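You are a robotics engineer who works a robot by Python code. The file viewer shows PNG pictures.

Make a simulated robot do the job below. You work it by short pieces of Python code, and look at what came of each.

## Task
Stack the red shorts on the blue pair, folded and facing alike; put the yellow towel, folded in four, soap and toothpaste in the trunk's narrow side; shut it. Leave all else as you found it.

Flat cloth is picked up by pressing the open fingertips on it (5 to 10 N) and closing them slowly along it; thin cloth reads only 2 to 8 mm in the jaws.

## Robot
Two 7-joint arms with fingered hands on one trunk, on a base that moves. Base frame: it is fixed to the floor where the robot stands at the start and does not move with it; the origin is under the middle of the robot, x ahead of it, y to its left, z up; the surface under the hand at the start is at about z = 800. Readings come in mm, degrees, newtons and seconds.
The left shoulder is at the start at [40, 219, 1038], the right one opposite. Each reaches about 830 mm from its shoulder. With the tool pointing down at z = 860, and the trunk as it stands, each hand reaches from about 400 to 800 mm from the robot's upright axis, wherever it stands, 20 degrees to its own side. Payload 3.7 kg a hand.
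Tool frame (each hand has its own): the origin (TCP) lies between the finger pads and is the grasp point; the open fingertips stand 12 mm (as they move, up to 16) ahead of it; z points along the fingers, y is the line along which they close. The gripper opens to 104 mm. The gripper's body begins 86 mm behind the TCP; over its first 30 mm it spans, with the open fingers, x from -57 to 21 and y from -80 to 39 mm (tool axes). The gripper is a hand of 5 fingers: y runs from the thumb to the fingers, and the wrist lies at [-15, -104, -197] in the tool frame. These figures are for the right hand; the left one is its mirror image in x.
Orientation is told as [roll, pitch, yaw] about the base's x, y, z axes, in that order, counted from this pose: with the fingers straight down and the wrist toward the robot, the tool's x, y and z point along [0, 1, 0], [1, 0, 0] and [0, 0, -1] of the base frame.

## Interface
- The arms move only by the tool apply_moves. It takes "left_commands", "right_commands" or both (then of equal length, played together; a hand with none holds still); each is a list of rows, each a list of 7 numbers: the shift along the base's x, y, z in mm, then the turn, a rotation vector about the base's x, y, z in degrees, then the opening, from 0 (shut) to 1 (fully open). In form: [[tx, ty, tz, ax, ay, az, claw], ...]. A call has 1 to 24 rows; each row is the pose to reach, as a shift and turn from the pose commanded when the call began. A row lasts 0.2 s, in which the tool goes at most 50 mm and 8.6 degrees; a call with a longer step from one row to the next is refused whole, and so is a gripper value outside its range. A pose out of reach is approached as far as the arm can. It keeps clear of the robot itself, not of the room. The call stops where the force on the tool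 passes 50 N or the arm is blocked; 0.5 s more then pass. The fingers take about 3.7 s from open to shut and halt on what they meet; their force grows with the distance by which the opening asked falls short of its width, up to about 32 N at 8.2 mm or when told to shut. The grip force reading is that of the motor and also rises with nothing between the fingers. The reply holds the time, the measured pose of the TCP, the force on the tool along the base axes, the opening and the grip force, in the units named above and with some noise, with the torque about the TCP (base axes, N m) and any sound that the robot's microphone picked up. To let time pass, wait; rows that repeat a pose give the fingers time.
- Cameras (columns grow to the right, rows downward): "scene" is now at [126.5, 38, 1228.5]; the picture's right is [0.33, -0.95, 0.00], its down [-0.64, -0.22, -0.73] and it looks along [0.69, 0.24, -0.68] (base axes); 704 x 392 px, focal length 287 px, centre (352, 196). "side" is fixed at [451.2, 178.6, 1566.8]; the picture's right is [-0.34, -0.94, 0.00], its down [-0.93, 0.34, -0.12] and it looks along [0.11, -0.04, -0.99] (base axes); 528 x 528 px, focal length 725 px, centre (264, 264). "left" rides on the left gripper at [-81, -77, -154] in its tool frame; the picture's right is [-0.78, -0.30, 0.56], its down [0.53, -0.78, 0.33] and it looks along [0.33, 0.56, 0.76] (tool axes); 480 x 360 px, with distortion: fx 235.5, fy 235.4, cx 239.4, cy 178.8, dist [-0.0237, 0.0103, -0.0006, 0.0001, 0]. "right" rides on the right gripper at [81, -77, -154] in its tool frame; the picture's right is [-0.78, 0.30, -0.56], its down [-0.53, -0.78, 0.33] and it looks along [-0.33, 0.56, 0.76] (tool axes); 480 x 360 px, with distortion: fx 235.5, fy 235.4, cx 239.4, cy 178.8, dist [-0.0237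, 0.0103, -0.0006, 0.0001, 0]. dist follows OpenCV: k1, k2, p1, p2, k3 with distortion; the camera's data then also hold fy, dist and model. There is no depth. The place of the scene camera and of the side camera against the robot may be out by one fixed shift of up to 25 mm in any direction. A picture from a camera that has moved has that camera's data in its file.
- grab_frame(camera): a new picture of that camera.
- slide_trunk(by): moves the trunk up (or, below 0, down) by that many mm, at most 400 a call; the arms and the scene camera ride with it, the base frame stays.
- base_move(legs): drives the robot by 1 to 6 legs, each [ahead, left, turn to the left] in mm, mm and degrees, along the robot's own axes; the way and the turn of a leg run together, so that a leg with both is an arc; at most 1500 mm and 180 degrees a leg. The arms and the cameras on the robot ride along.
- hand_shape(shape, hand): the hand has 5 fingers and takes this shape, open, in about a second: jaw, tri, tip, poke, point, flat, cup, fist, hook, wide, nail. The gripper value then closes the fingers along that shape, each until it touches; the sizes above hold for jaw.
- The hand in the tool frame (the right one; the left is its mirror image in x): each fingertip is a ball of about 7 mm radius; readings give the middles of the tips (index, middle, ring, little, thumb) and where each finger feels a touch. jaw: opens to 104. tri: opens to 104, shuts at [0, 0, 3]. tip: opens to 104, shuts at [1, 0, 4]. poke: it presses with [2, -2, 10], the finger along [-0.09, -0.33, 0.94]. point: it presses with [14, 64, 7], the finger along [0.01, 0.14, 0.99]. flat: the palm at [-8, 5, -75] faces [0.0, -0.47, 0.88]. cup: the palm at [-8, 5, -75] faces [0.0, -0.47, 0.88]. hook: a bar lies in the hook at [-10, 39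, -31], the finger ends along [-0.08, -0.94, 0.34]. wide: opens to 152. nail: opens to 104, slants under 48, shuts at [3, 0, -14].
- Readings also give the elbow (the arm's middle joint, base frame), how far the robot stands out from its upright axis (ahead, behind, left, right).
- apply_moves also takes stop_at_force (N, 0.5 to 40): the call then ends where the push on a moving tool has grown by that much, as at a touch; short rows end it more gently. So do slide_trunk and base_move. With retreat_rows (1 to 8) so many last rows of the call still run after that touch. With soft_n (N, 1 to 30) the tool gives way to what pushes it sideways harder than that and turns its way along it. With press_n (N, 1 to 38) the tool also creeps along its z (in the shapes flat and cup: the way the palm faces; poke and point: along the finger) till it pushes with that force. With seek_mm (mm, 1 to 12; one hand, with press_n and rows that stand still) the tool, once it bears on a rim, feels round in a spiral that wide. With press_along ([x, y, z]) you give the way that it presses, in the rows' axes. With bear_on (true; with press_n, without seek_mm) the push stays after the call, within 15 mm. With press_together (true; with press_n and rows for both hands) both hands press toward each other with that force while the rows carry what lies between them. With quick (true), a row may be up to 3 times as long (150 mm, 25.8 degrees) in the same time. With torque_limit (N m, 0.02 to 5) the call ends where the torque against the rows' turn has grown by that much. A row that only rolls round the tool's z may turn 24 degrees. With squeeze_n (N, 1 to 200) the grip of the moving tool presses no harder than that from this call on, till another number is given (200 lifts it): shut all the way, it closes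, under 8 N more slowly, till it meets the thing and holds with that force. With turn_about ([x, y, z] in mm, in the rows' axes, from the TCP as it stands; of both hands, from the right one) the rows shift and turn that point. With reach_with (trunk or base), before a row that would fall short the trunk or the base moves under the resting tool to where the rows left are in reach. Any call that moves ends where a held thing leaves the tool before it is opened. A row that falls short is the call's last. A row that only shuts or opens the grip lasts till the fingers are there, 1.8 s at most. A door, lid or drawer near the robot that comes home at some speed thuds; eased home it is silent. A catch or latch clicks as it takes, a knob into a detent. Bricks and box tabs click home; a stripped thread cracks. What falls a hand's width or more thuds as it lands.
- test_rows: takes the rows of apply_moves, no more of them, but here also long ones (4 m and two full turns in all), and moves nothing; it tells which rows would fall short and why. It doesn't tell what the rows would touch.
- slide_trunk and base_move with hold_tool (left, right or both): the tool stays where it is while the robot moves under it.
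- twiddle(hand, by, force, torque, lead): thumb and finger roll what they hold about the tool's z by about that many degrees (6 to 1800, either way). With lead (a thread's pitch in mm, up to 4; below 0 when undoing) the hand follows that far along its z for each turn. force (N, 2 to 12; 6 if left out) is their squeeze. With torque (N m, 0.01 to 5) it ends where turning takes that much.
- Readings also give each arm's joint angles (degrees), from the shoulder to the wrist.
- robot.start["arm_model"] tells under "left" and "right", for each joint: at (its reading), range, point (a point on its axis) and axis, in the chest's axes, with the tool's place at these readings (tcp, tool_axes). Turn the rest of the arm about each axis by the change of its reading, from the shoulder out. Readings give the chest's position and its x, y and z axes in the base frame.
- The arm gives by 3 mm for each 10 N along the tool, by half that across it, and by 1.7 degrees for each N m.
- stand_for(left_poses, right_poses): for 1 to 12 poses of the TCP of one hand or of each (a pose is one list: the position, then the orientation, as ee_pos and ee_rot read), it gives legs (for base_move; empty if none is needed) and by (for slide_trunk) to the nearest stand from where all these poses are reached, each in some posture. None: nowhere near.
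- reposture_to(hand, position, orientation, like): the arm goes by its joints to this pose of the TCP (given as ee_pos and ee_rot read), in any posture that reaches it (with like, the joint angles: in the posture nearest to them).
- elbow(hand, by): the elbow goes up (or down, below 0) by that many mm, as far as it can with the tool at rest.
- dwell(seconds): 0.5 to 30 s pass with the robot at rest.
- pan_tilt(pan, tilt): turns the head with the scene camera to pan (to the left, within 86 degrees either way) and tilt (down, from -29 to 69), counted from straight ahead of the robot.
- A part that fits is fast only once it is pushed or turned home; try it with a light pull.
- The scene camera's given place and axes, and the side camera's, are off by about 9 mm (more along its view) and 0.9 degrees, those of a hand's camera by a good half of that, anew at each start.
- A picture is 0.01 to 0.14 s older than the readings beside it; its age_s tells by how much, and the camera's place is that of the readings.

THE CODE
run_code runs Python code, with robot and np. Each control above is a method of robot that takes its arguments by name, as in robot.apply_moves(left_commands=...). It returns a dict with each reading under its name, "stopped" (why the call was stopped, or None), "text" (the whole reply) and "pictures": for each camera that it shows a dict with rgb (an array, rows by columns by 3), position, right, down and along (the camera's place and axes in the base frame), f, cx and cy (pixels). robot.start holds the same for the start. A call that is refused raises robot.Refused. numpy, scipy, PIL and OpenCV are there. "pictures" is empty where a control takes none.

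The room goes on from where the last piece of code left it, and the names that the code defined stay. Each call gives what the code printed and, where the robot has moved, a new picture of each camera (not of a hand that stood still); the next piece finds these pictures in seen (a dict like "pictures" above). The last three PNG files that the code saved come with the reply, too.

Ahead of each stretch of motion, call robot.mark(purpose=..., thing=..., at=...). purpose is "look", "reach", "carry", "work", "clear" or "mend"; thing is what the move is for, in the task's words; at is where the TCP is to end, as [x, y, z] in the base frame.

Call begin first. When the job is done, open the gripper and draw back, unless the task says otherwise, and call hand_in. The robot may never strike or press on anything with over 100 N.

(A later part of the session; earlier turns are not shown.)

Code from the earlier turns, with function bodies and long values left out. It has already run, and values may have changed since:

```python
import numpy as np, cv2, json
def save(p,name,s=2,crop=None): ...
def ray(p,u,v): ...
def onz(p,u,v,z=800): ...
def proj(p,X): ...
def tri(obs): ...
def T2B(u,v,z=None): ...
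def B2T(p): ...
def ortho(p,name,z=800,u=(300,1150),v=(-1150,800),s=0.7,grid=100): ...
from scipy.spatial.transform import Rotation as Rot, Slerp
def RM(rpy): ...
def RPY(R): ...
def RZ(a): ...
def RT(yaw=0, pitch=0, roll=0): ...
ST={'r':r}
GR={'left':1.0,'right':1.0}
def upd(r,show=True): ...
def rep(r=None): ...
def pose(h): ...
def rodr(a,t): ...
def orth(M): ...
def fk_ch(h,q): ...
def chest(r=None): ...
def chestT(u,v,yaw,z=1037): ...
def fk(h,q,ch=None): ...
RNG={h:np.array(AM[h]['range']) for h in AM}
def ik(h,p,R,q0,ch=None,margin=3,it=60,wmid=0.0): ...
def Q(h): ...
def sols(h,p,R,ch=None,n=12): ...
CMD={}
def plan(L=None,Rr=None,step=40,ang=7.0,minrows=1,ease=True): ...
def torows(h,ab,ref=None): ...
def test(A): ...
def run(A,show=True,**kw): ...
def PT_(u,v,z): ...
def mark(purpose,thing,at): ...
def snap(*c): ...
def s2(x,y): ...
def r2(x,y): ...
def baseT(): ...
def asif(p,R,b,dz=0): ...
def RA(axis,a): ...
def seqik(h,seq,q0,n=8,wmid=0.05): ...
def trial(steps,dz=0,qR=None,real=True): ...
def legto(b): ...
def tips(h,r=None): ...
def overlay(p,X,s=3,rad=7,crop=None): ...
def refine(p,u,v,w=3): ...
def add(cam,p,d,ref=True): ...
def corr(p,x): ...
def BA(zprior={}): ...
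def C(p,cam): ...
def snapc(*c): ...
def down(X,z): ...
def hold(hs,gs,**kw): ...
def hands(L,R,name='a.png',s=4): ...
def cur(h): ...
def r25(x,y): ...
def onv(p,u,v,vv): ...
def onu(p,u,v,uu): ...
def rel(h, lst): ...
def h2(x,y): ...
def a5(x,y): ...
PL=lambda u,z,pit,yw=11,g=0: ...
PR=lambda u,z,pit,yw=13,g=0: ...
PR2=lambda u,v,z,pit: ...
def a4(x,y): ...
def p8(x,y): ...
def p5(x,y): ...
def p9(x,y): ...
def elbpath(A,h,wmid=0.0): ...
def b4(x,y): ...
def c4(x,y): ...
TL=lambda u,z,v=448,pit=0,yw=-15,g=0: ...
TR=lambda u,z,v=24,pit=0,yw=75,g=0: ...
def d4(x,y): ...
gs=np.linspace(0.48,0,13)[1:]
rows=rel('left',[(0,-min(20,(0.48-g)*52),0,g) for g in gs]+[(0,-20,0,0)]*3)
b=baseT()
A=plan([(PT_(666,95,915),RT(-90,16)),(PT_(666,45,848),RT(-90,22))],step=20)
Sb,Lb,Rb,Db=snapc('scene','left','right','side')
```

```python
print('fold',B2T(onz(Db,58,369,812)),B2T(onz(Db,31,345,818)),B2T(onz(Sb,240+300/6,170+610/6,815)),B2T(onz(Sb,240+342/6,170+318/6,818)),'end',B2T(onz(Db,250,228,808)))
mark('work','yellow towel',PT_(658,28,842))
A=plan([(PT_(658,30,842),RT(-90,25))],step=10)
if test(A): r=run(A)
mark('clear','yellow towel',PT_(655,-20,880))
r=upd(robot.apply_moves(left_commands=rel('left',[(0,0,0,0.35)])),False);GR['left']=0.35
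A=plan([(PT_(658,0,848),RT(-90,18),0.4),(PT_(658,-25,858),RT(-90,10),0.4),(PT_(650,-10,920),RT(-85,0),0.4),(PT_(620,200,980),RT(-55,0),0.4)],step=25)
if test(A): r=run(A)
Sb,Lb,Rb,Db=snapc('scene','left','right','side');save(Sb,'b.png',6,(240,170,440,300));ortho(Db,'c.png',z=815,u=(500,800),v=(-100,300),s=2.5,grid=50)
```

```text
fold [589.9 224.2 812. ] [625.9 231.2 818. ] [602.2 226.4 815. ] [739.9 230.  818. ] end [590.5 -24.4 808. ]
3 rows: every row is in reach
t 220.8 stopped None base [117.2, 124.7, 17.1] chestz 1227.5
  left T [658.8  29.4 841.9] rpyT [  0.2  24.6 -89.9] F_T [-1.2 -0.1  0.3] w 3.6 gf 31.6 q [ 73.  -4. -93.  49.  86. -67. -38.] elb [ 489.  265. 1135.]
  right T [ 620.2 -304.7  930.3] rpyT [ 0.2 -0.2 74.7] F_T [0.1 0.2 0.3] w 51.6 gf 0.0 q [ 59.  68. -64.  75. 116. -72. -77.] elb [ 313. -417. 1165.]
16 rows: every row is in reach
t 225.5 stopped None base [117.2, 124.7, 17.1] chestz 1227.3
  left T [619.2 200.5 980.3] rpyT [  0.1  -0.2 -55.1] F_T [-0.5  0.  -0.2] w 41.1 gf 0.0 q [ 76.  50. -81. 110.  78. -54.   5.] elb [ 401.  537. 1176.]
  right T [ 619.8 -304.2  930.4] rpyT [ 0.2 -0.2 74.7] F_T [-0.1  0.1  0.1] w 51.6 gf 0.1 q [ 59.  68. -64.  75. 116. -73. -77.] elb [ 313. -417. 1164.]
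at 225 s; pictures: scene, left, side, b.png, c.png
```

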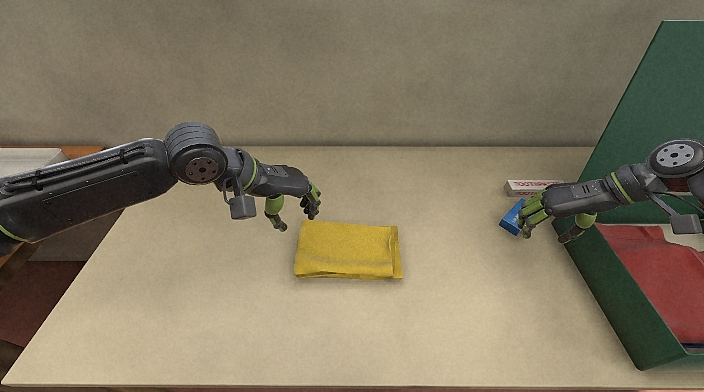

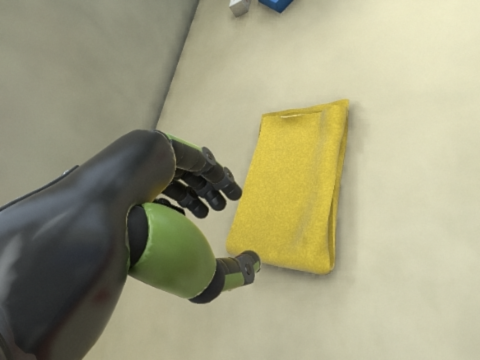

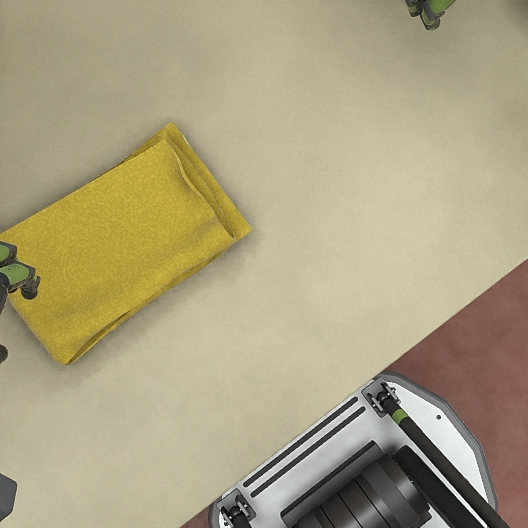

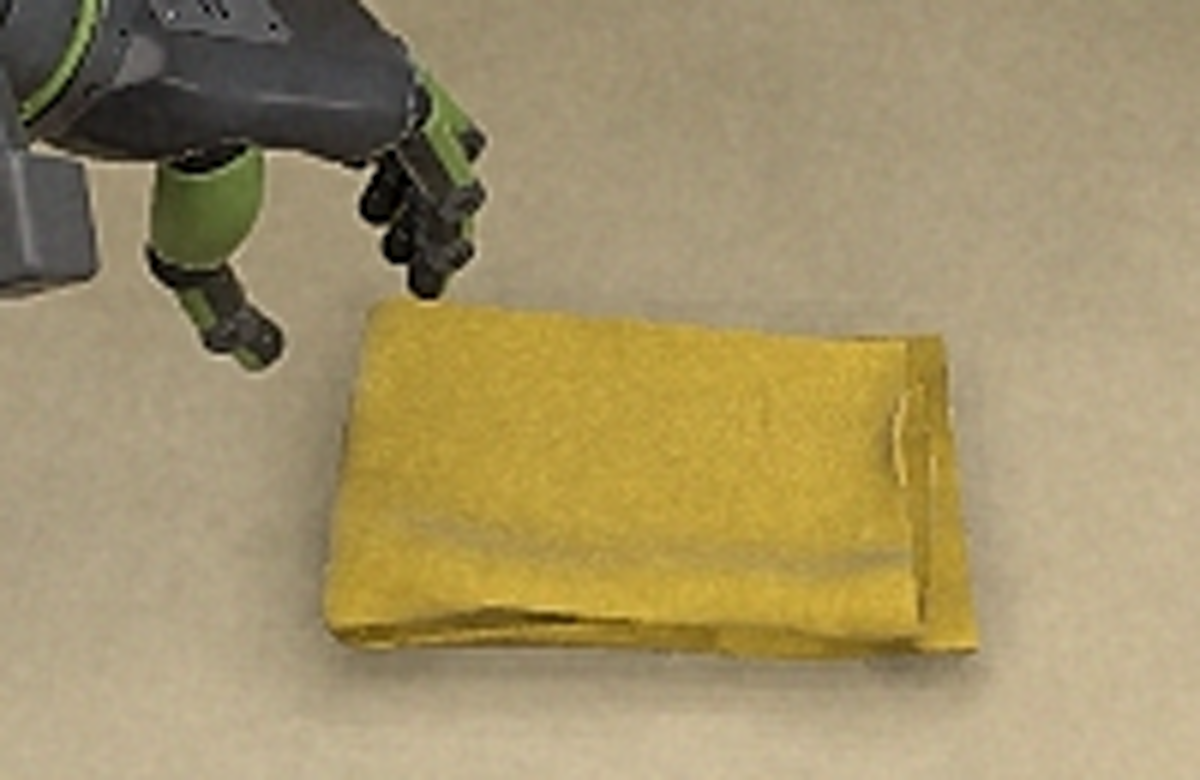

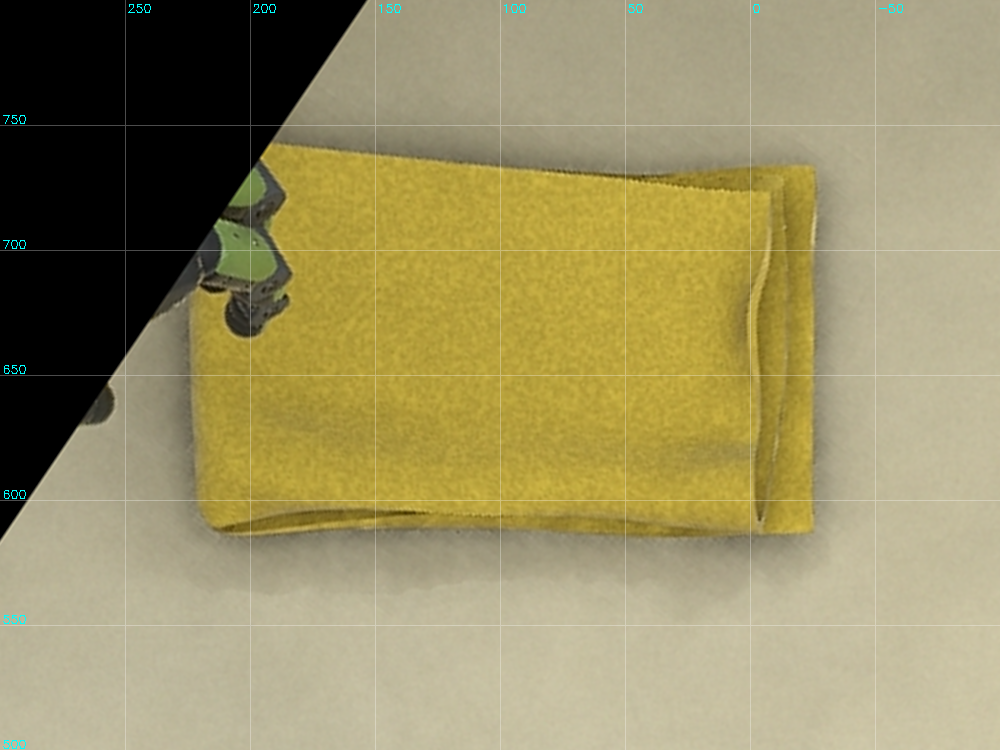

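```python
mark('reach','yellow towel',PT_(660,-1,823))
A=plan(Rr=[(PT_(650,-80,900),RT(86,-9),0.56),(PT_(660,-3,862),RT(90,-12),0.56),(PT_(660,-2,831),RT(90,-12),0.56)],step=30)
if test(A):
    r=run(A,show=False)
    r=hold(['right'],[0.56]*7,press_n=6);rep();print([B2T(x) for x in tips('right')])
Sb,Rb=snapc('scene','right');save(Rb,'a.png',4,(100,110,350,330));save(Sb,'b.png',8,(330,190,460,290))
```

```text
13 rows: every row is in reach
t 230.3 stopped None base [117.2, 124.7, 17.1] chestz 1228.5
  left T [619.4 201.7 980.3] rpyT [ -0.   -0.1 -55.1] F_T [-0.6 -0.   0.1] w 41.1 gf 0.1 q [ 76.  50. -81. 110.  78. -54.   5.] elb [ 401.  536. 1177.]
  right T [660.1   1.  820.7] rpyT [ -0.1 -11.8  90. ] F_T [-1.2 -1.2  6.1] w 57.0 gf 0.1 q [ 53.  30. -69.  64. 110. -58. -78.] elb [ 421. -275. 1066.]
  >> right_touch: [-, -, -, -, [4.5, -41.4, 11.6]]
[array([654.8,  37.2, 823.7]), array([671.2,  37.7, 824.1]), array([687.7,  36.6, 827.8]), array([702.7,  34.9, 840.5]), array([659.5, -34.7, 809.4])]
at 230 s; pictures: scene, right, side, a.png, b.png
```

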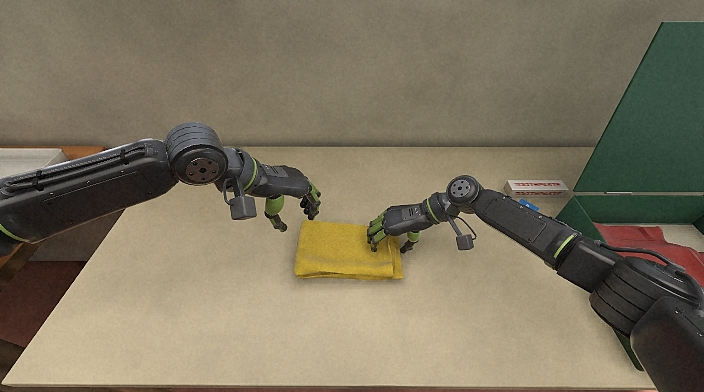

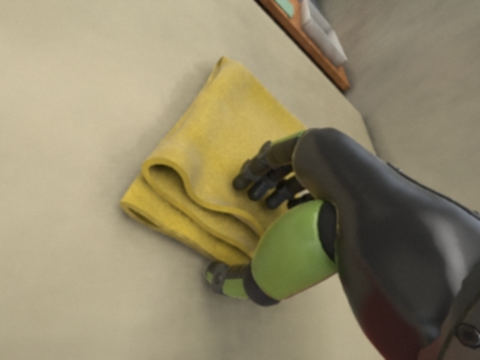

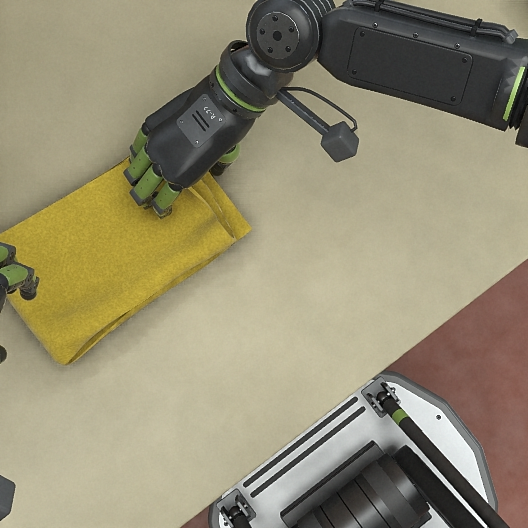

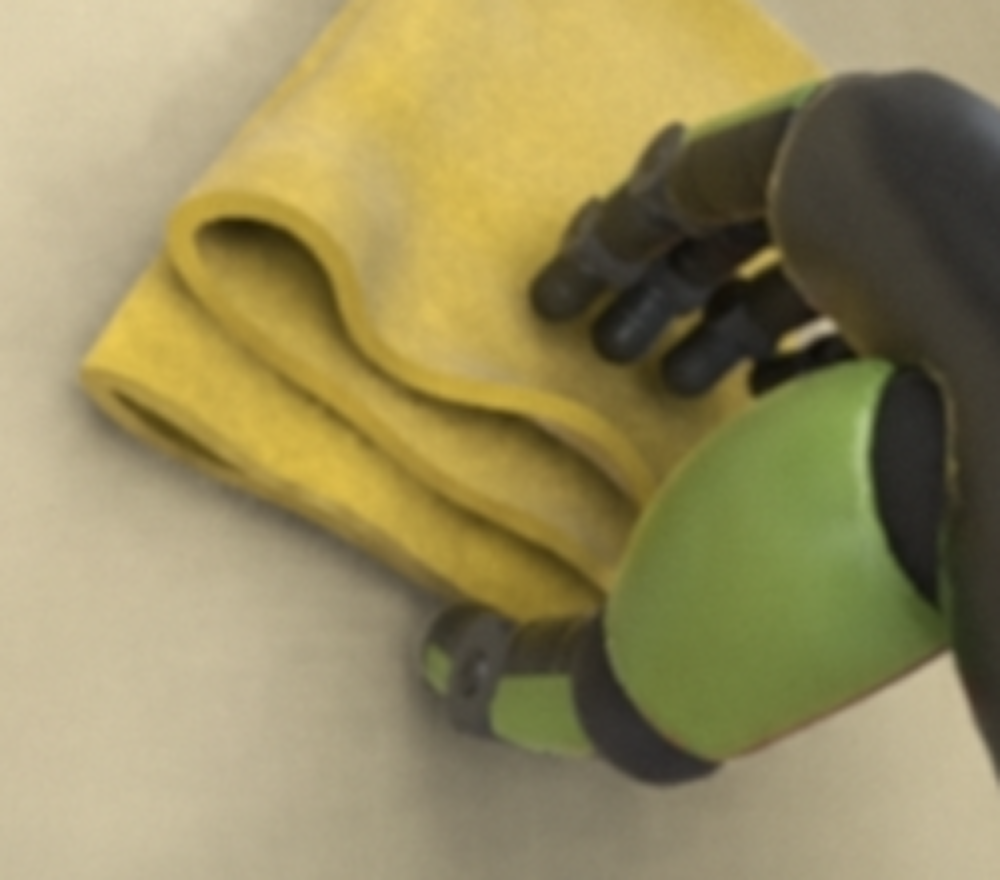

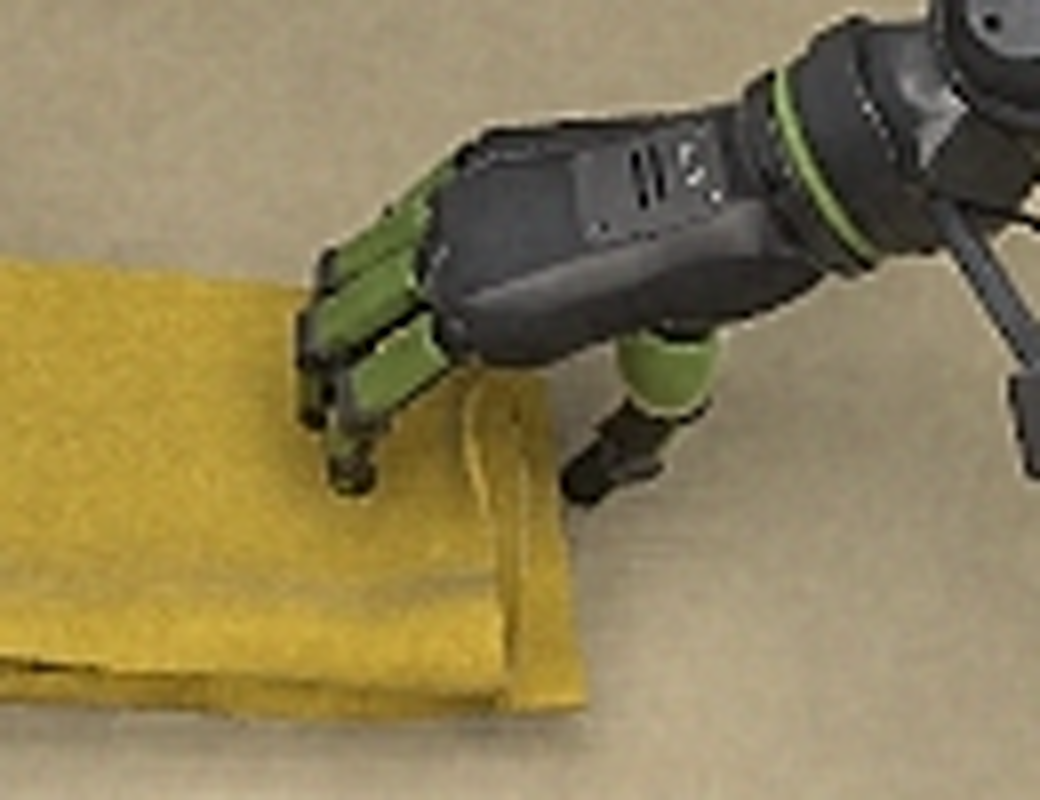

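```python
mark('work','yellow towel',PT_(660,16,819))
rows=[]
for g in list(np.linspace(0.56,0,15)[1:])+[0,0,0]:
    f=min(1,(0.56-g)/0.42);pit=-12-13*f**1.5
    rv=Rot.from_matrix(RT(90,pit)@RT(90,-12).T).as_rotvec(degrees=True)
    rows.append([*map(float,T2B(0,17*f,0)),*map(float,rv),float(g)])
r=upd(robot.apply_moves(right_commands=rows,press_n=7));GR['right']=0
print([B2T(x) for x in tips('right')])
Sb,Rb=snapc('scene','right');save(Rb,'a.png',4,(100,110,350,330));save(Sb,'b.png',8,(330,190,460,290))
```

```text
t 234.2 stopped None base [117.2, 124.7, 17.1] chestz 1228.5
  left T [619.3 201.6 980.4] rpyT [ -0.   -0.1 -55.1] F_T [-0.4  0.   0. ] w 41.1 gf 0.1 q [ 76.  50. -81. 110.  78. -54.   5.] elb [ 401.  536. 1177.]
  right T [660.5  18.4 818.1] rpyT [ -0.2 -25.3  90.1] F_T [-0.3 -0.7  7.1] w 16.2 gf 31.8 q [ 47.  27. -60.  56. 121. -62. -93.] elb [ 410. -258. 1039.]
[array([651.6,  35.7, 821.6]), array([671.6,  34.8, 821.4]), array([689.2,  31.8, 824. ]), array([703.2,  24.5, 835. ]), array([657.1,  14.5, 817.1])]
at 234 s; pictures: scene, right, side, a.png, b.png
```

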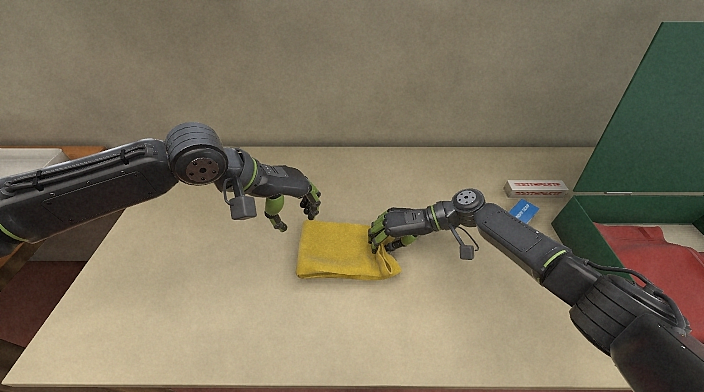

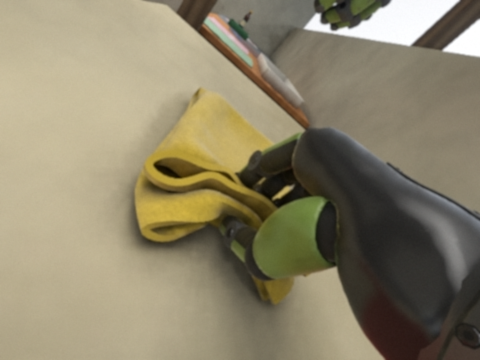

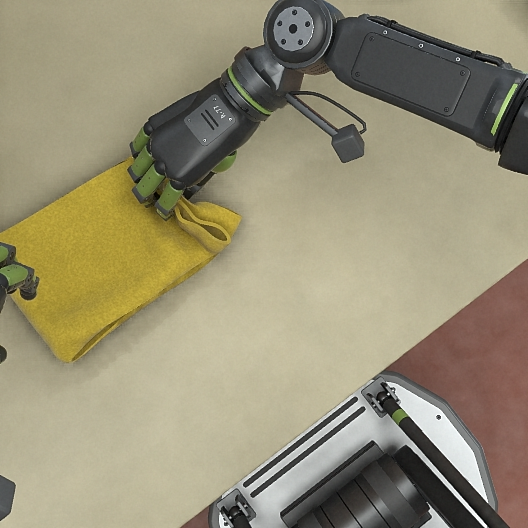

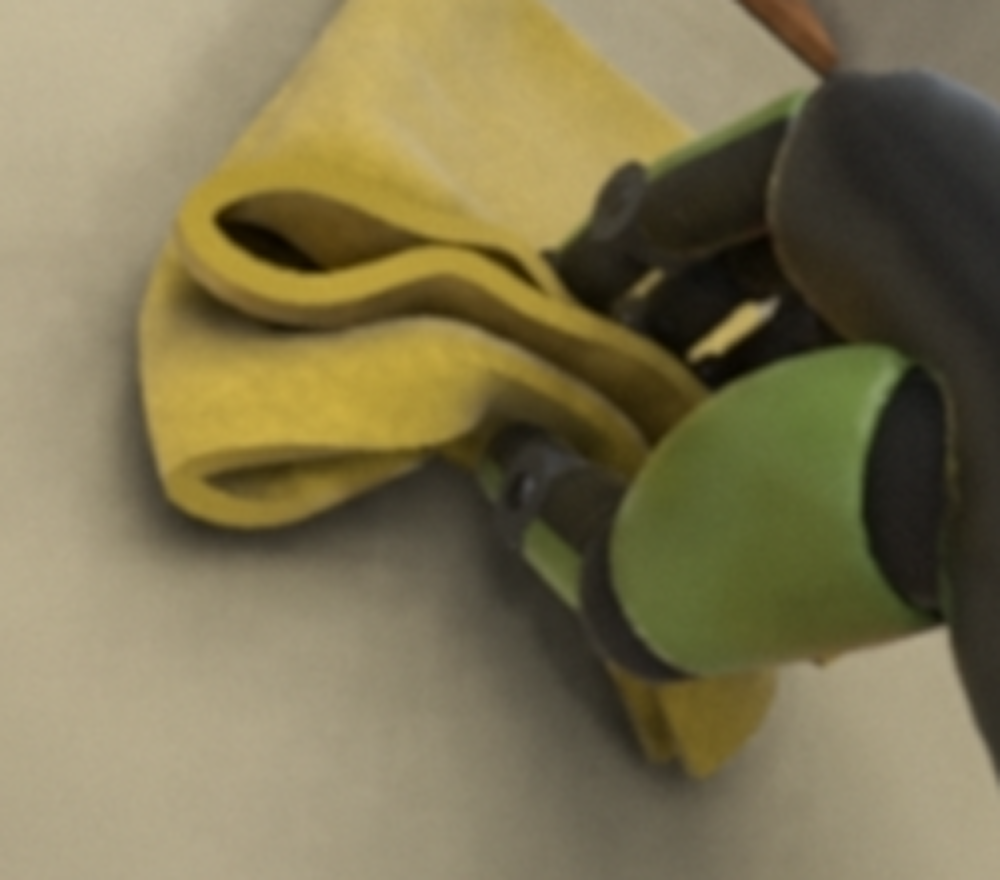

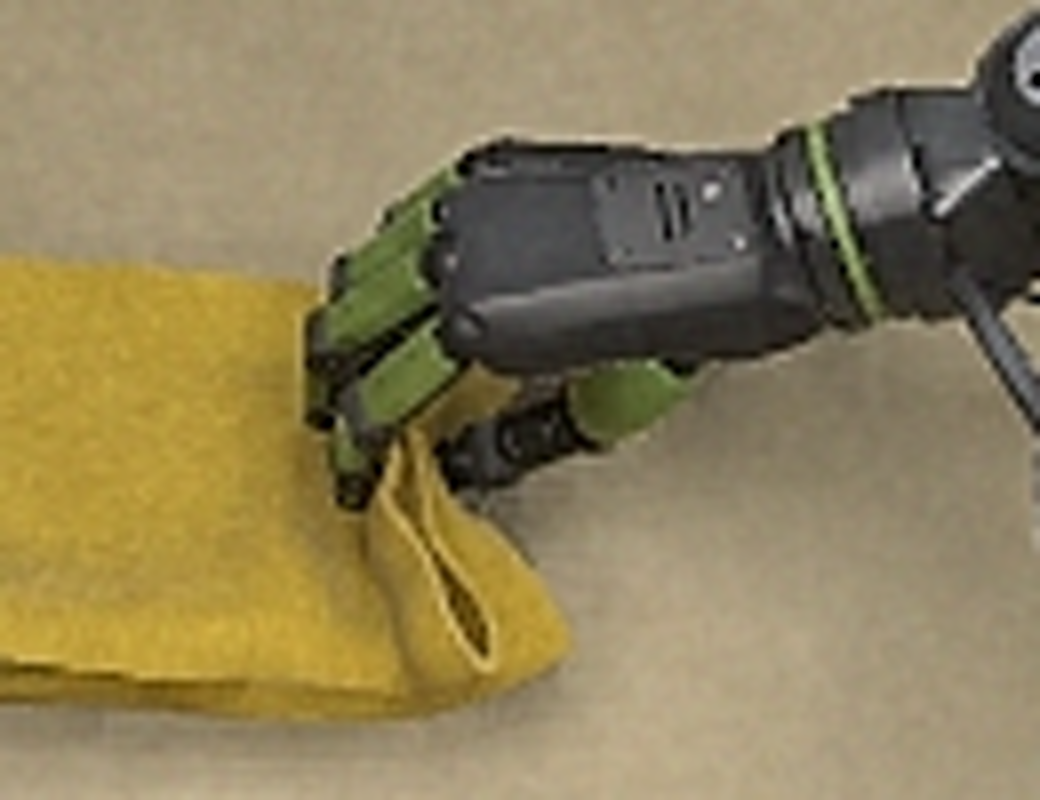

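```python
rep()
P=snapc('scene','left','right','side')
print(type(P))
import inspect
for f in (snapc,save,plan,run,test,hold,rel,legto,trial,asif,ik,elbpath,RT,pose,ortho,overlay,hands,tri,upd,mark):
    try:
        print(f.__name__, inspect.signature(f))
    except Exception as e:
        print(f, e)
```

```text
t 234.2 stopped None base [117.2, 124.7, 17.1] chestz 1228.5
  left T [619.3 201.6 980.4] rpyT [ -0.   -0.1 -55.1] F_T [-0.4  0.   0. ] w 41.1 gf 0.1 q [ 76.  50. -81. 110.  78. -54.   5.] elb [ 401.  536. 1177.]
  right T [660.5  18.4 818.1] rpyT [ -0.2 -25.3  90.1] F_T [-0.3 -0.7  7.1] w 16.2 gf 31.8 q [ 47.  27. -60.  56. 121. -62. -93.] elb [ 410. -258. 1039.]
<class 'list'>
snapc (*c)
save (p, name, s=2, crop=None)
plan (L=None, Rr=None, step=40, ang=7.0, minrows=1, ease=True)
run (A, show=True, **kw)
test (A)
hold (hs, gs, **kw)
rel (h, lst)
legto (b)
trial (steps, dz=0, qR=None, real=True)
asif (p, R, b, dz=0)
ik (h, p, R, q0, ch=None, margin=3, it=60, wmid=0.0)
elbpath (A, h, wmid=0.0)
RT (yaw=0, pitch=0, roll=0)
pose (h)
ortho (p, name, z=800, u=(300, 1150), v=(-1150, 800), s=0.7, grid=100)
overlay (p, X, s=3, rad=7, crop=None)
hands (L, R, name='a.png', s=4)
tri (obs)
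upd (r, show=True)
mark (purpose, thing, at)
at 234 s; pictures: none, as the robot has not moved
```

```python
S,L_,R_,D=P
save(S,'a.png',2); save(D,'b.png',2); hands(L_,R_,'c.png',2)
```

```text
at 234 s; pictures: a.png, b.png, c.png
```

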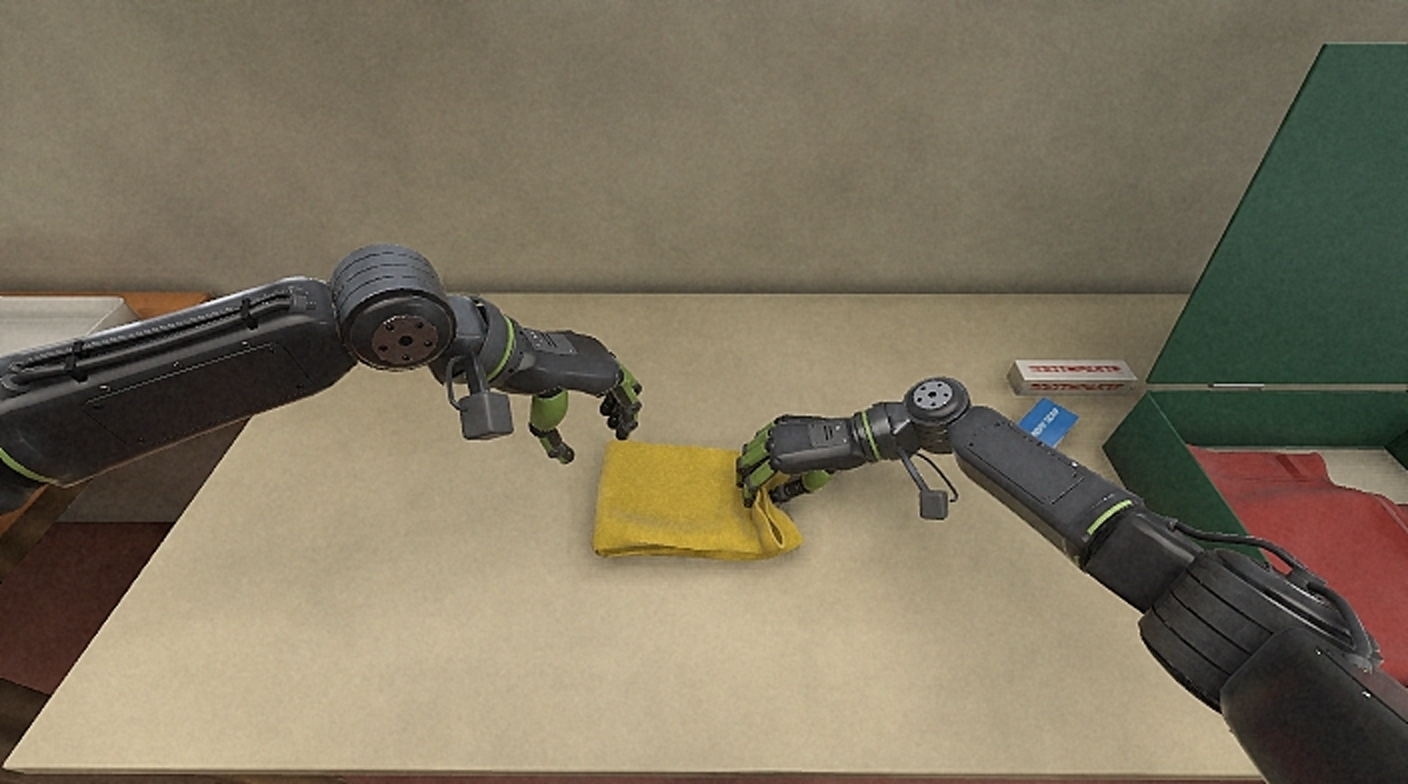

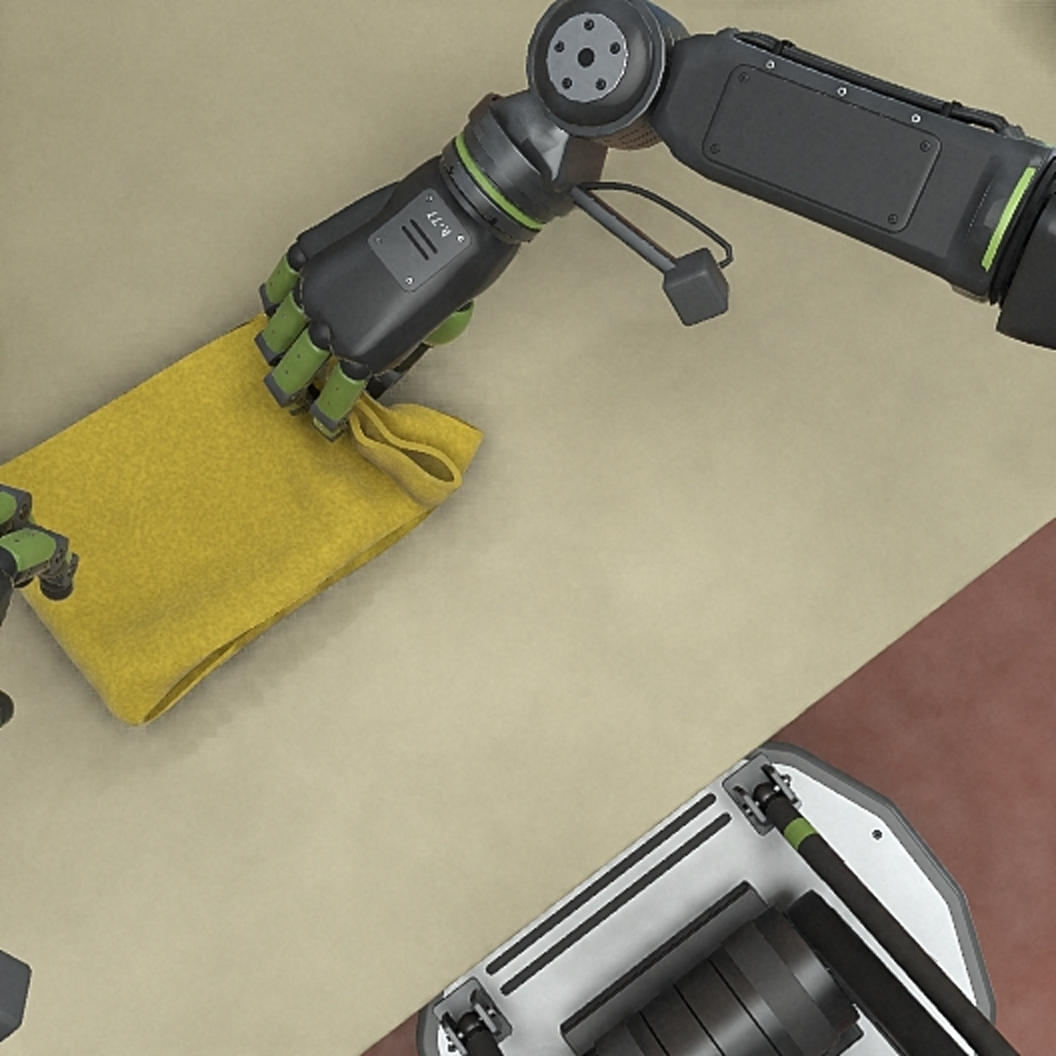

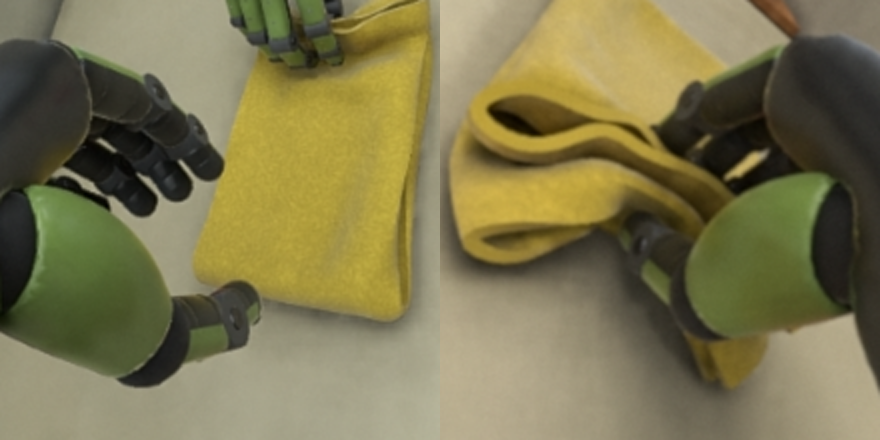

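```python
CMD.pop('right',None)
Rr=[(T2B(660,26,850),RT(90,-27),0),(T2B(660,62,935),RT(88,-32),0)]
L=[(T2B(612,255,995),RT(-48),0.5),(T2B(590,360,1020),RT(-30),0.7)]
A=plan(L=L,Rr=Rr,step=25,ang=4)
print(elbpath(A,'right')[0][[0,-1]],elbpath(A,'right')[1],elbpath(A,'left')[0][[0,-1]],elbpath(A,'left')[1])
if test(A):
    mark('carry','yellow towel',Rr[-1][0])
    run(A)
    S,L_,R_,D=snapc('scene','left','right','side')
    save(S,'a.png',3,crop=(200,120,560,330)); save(D,'b.png',2); hands(L_,R_,'c.png',2)
```

```text
[[ 412. -260. 1039.  675. -160.  957.    0.]
 [ 417. -282. 1062.  668. -132. 1047.    0.]] [ 51.  31. -58.  74. 122. -56. -76.] [[ 394.  543. 1180.  568.  306. 1181.    0.]
 [ 279.  610. 1213.  507.  425. 1217.    0.]] [ 77.  77. -77. 120.  78. -55.  16.]
8 rows: every row is in reach
t 237.0 stopped None base [117.2, 124.7, 17.1] chestz 1228.1
  left T [ 590.5  358.6 1019.9] rpyT [  0.    0.2 -30. ] F_T [-0.1  0.1  0.2] w 70.8 gf 0.1 q [ 76.  76. -76. 121.  77. -56.  16.] elb [ 279.  610. 1210.]
  right T [659.5  64.  931.5] rpyT [  0.1 -31.7  88. ] F_T [ 0.1  0.2 -0.1] w 12.6 gf 31.3 q [ 51.  31. -58.  75. 121. -56. -76.] elb [ 414. -282. 1062.]
at 237 s; pictures: scene, right, left, side, a.png, b.png, c.png
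```

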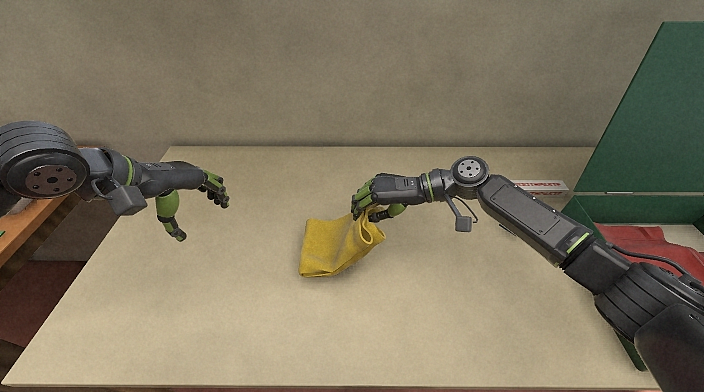

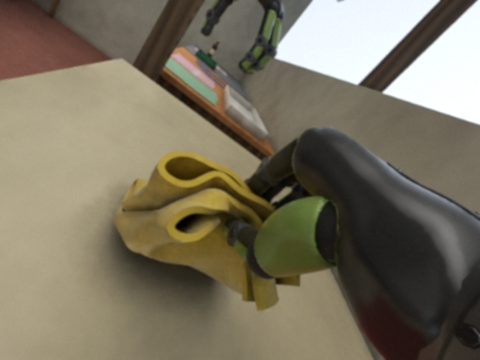

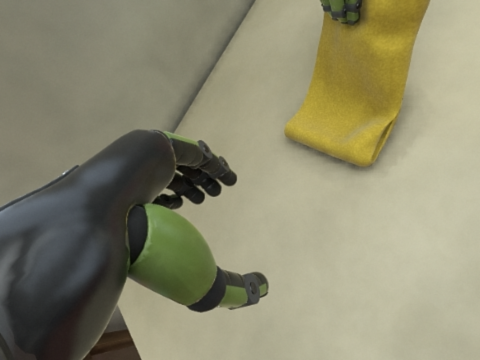

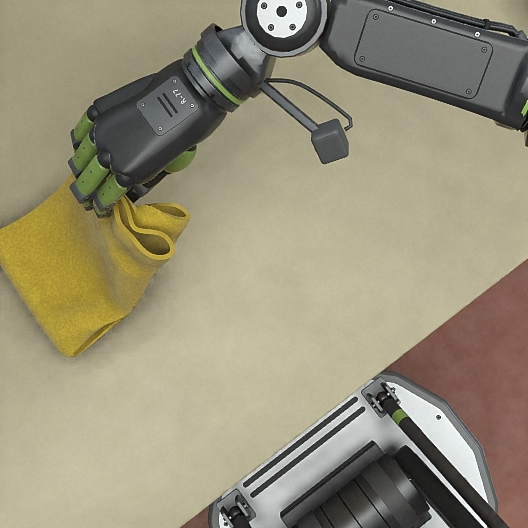

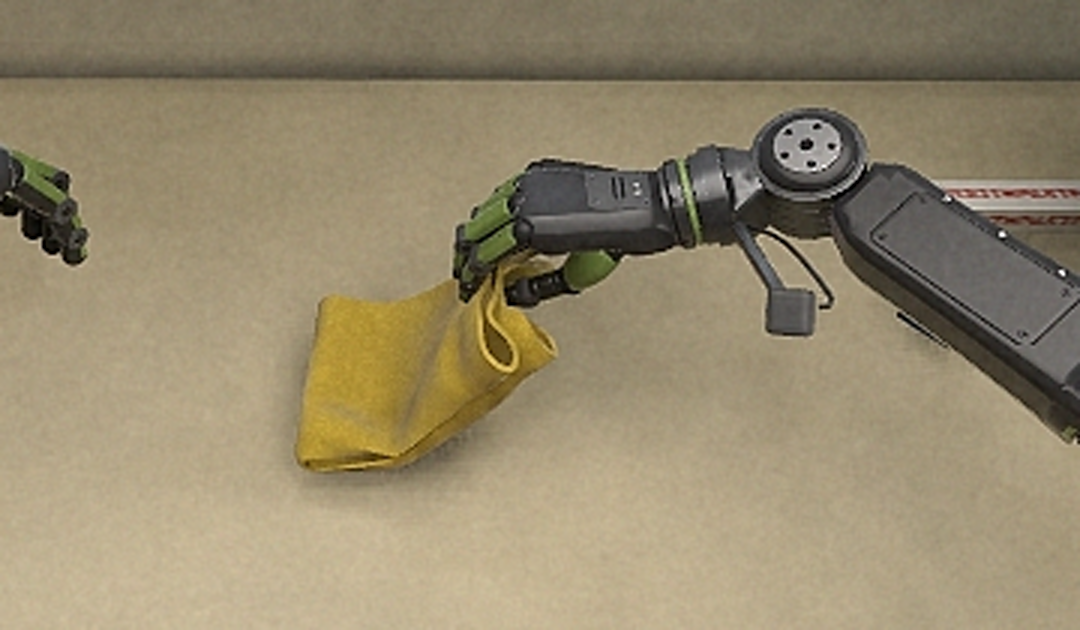

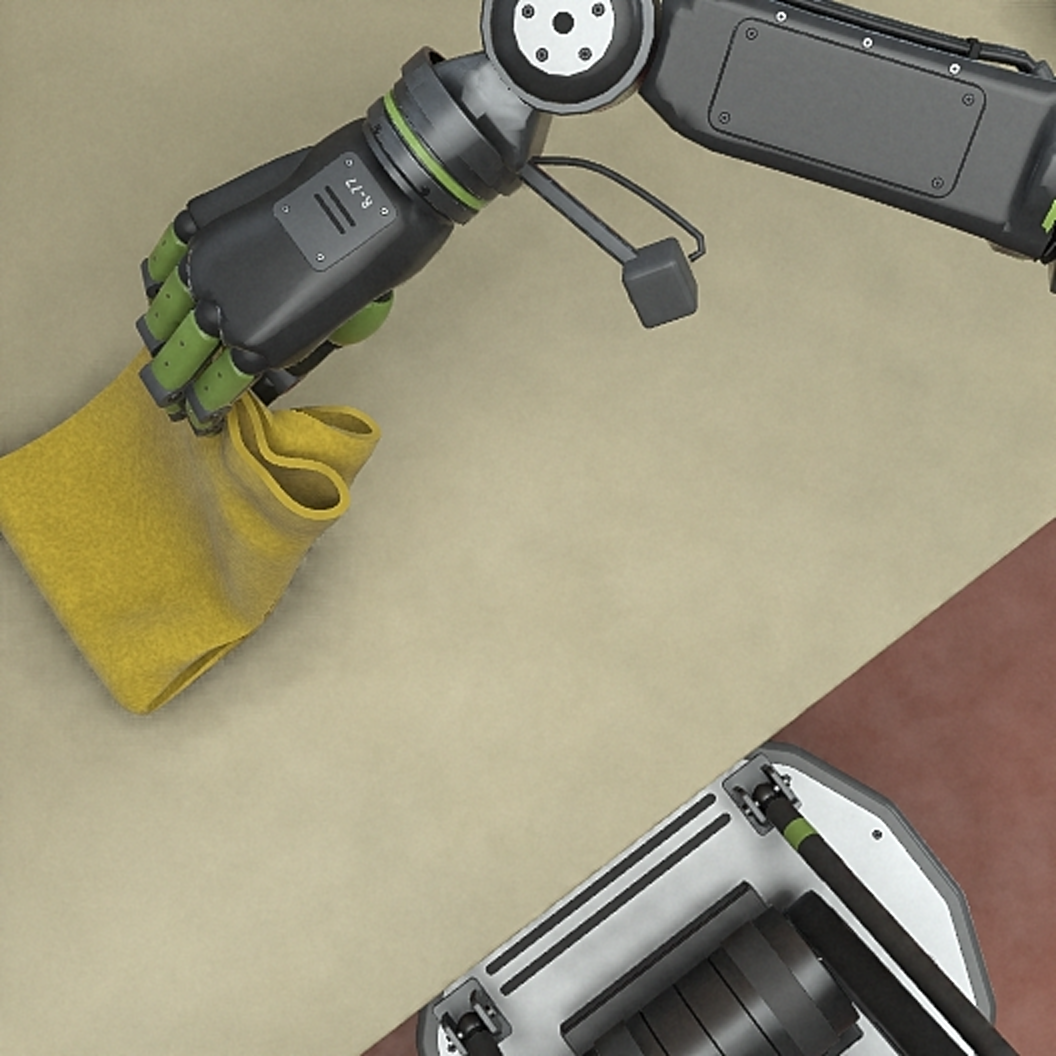

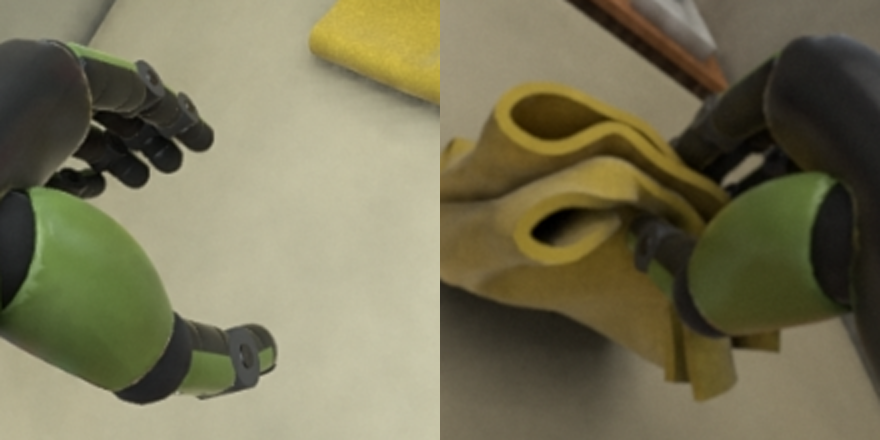

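```python
save(R_,'a.png',5,crop=(110,130,330,320))
print(ST['r']['text'][-900:])
print(RNG)
```

```text
75.6, 120.6, 77.3, -56.3, 16.5]
left_elbow: [89.9, 664.7, 1210.1]
right_ee_pos: [612.4, 252.9, 931.5]
right_ee_rot: [0.1, -31.7, 104.9]
right_force: [0.0, 0.2, -0.1]
right_moment: [-0.1, -0.03, 0.04]
right_grip_width: 12.6
right_gripper_force: 31.3
right_shape: jaw
right_fingertips: [[0.7, 17.8, 3.8], [-10.7, 15.8, 4.4], [-26.7, 11.4, 0.7], [-42.6, 11.3, -12.4], [0.6, -3.4, -0.8]]
right_joint angles: [51.2, 31.3, -58.3, 74.6, 121.3, -56.1, -76.0]
right_elbow: [478.2, -149.0, 1062.1]
left joints allow a turn about the tool's z of: [190.0, -140.0]
right joints allow a turn about the tool's z of: [30.0, -110.0]
trunk travel left (down, up): [-465.0, 6.0]
robot x, y, heading: [117.2, 124.7, 17.1]
stands out: [570.0, 290.0, 590.0, 450.0]
chest position: [119.5, 128.8, 1228.1]
chest axes: [[0.9558, 0.2938, -0.0025], [-0.2939, 0.9559, -0.0009], [0.0021, 0.0016, 1.0]]
head pan, tilt: [0.0, 47.0]
{'left': array([[ -66.,  170.],
       [ -23.,  147.],
       [-147.,  147.],
       [   2.,  144.],
       [-164.,  164.],
       [-115.,  115.],
       [-172.,  172.]]), 'right': array([[ -66.,  170.],
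       [ -23.,  147.],
       [-147.,  147.],
       [   2.,  144.],
       [-164.,  164.],
       [-115.,  115.],
       [-172.,  172.]])}
at 237 s; pictures: a.png
```

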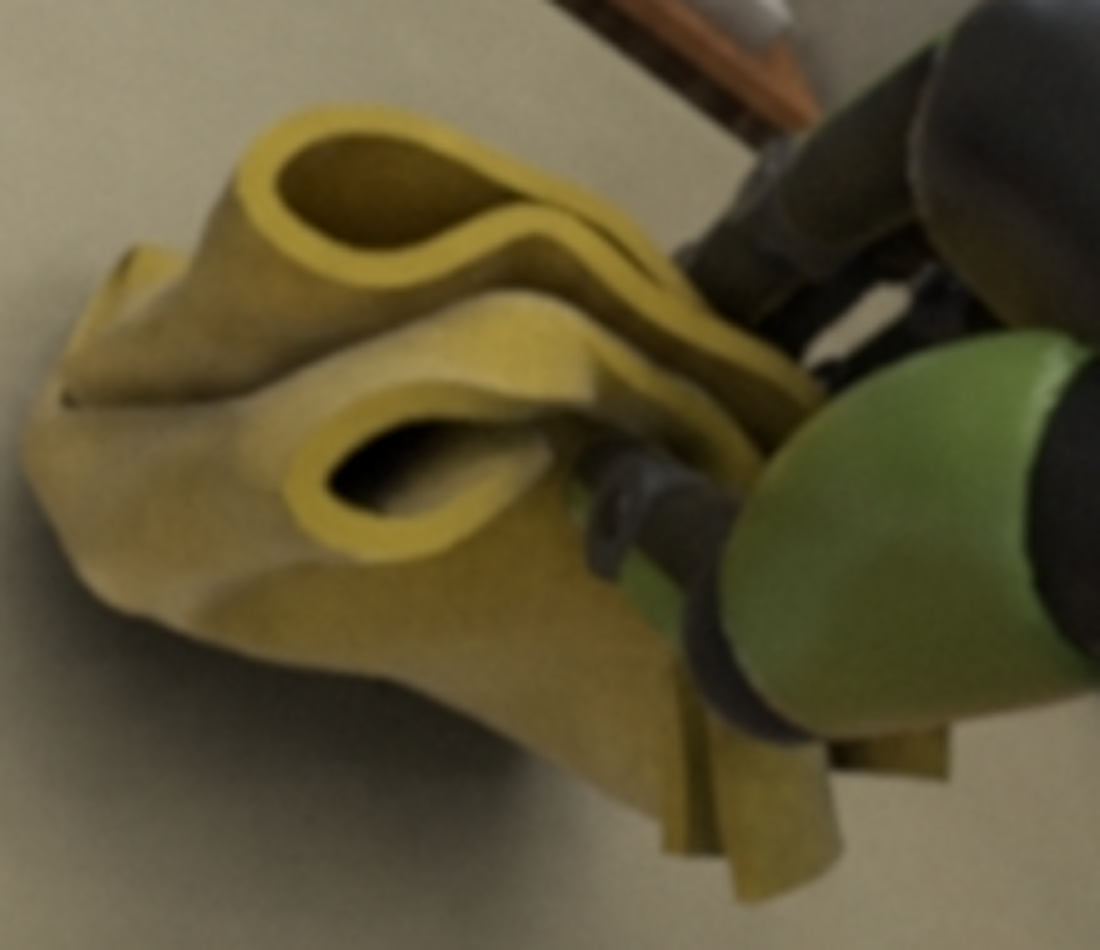

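```python
Rr=[(T2B(658,105,1000),RT(84,-34),0),(T2B(655,110,1070),RT(70,-35),0),(T2B(670,10,1150),RT(35,-35),0),(T2B(700,-140,1175),RT(5,-35),0)]
A=plan(Rr=Rr,step=30,ang=5)
E,q=elbpath(A,'right');print(E[::3],q)
test(A)
# check the laying poses from the trunk stand
for b in [(90,-700,0),(100,-640,0),(100,-600,0)]:
    print(b)
    seq=[asif(T2B(*p),R,b) for p,R in [((650,-922,1175),RT(5,-35)),((710,-922,1040),RT(0,-35)),((640,-922,950),RT(0,-25)),((570,-922,880),RT(0,-10)),((525,-922,835),RT(0,0))]]
    # start from q
    for (qq,ep,er) in seqik('right',seq,q):
        Pj=fk('right',qq)[2];u0,v0,_=baseT();e=B2T(Pj[3]);w=B2T(Pj[5])
        print('  ',qq.round(0),round(ep),round(er),'elbow',(e+[b[0]-u0,b[1]-v0,0]).round(),'wrist',(w+[b[0]-u0,b[1]-v0,0]).round())
```

```text
[[ 419. -279. 1064.  666. -120. 1054.    0.]
 [ 429. -292. 1091.  639.  -90. 1123.    0.]
 [ 431. -326. 1151.  588.  -80. 1185.    0.]
 [ 415. -348. 1164.  548.  -93. 1224.    0.]
 [ 395. -368. 1167.  518. -114. 1250.    0.]
 [ 377. -384. 1175.  502. -134. 1266.    0.]
 [ 353. -402. 1184.  502. -166. 1276.    0.]] [ 71.  62. -57. 125.  32. -65.  59.]
20 rows: every row is in reach
(90, -700, 0)
   [ 72.  61. -59. 123.  32. -65.  59.] 0 0 elbow [  299. -1185.  1186.] wrist [ 454. -953. 1277.]
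   [ 55.  51. -61. 108.   7. -56.  68.] 0 0 elbow [  315. -1151.  1113.] wrist [ 512. -935. 1142.]
   [ 42.  54. -59. 115.   6. -59.  69.] 0 0 elbow [  276. -1162.  1085.] wrist [ 463. -936. 1085.]
   [ 35.  55. -59. 118.  15. -64.  66.] 0 0 elbow [  255. -1167.  1075.] wrist [ 434. -936. 1056.]
   [ 32.  55. -60. 118.  21. -66.  64.] 0 0 elbow [  245. -1167.  1067.] wrist [ 421. -936. 1032.]
(100, -640, 0)
   [ 69.  72. -55. 122.  38. -55.  55.] 0 0 elbow [  255. -1153.  1197.] wrist [ 454. -953. 1277.]
   [ 51.  60. -57. 109.  11. -48.  67.] 0 0 elbow [  286. -1122.  1127.] wrist [ 512. -935. 1142.]
   [ 38.  64. -56. 116.   9. -50.  70.] 0 0 elbow [  248. -1134.  1112.] wrist [ 463. -936. 1085.]
   [ 32.  66. -57. 118.  19. -54.  65.] 0 0 elbow [  230. -1139.  1110.] wrist [ 434. -936. 1056.]
   [ 28.  65. -57. 118.  25. -56.  62.] 0 0 elbow [  222. -1139.  1103.] wrist [ 422. -936. 1032.]
(100, -600, 0)
   [ 67.  77. -55. 119.  43. -47.  50.] 0 0 elbow [  226. -1123.  1206.] wrist [ 455. -953. 1277.]
   [ 50.  64. -56. 106.  14. -41.  65.] 0 0 elbow [  267. -1096.  1138.] wrist [ 512. -935. 1142.]
   [ 36.  69. -54. 113.  12. -43.  69.] 0 0 elbow [  229. -1107.  1131.] wrist [ 463. -936. 1085.]
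   [ 31.  71. -56. 116.  22. -47.  64.] 0 0 elbow [  213. -1112.  1133.] wrist [ 434. -936. 1056.]
   [ 27.  71. -57. 115.  29. -49.  59.] 0 0 elbow [  207. -1112.  1127.] wrist [ 422. -936. 1032.]
at 237 s; pictures: scene, side
```

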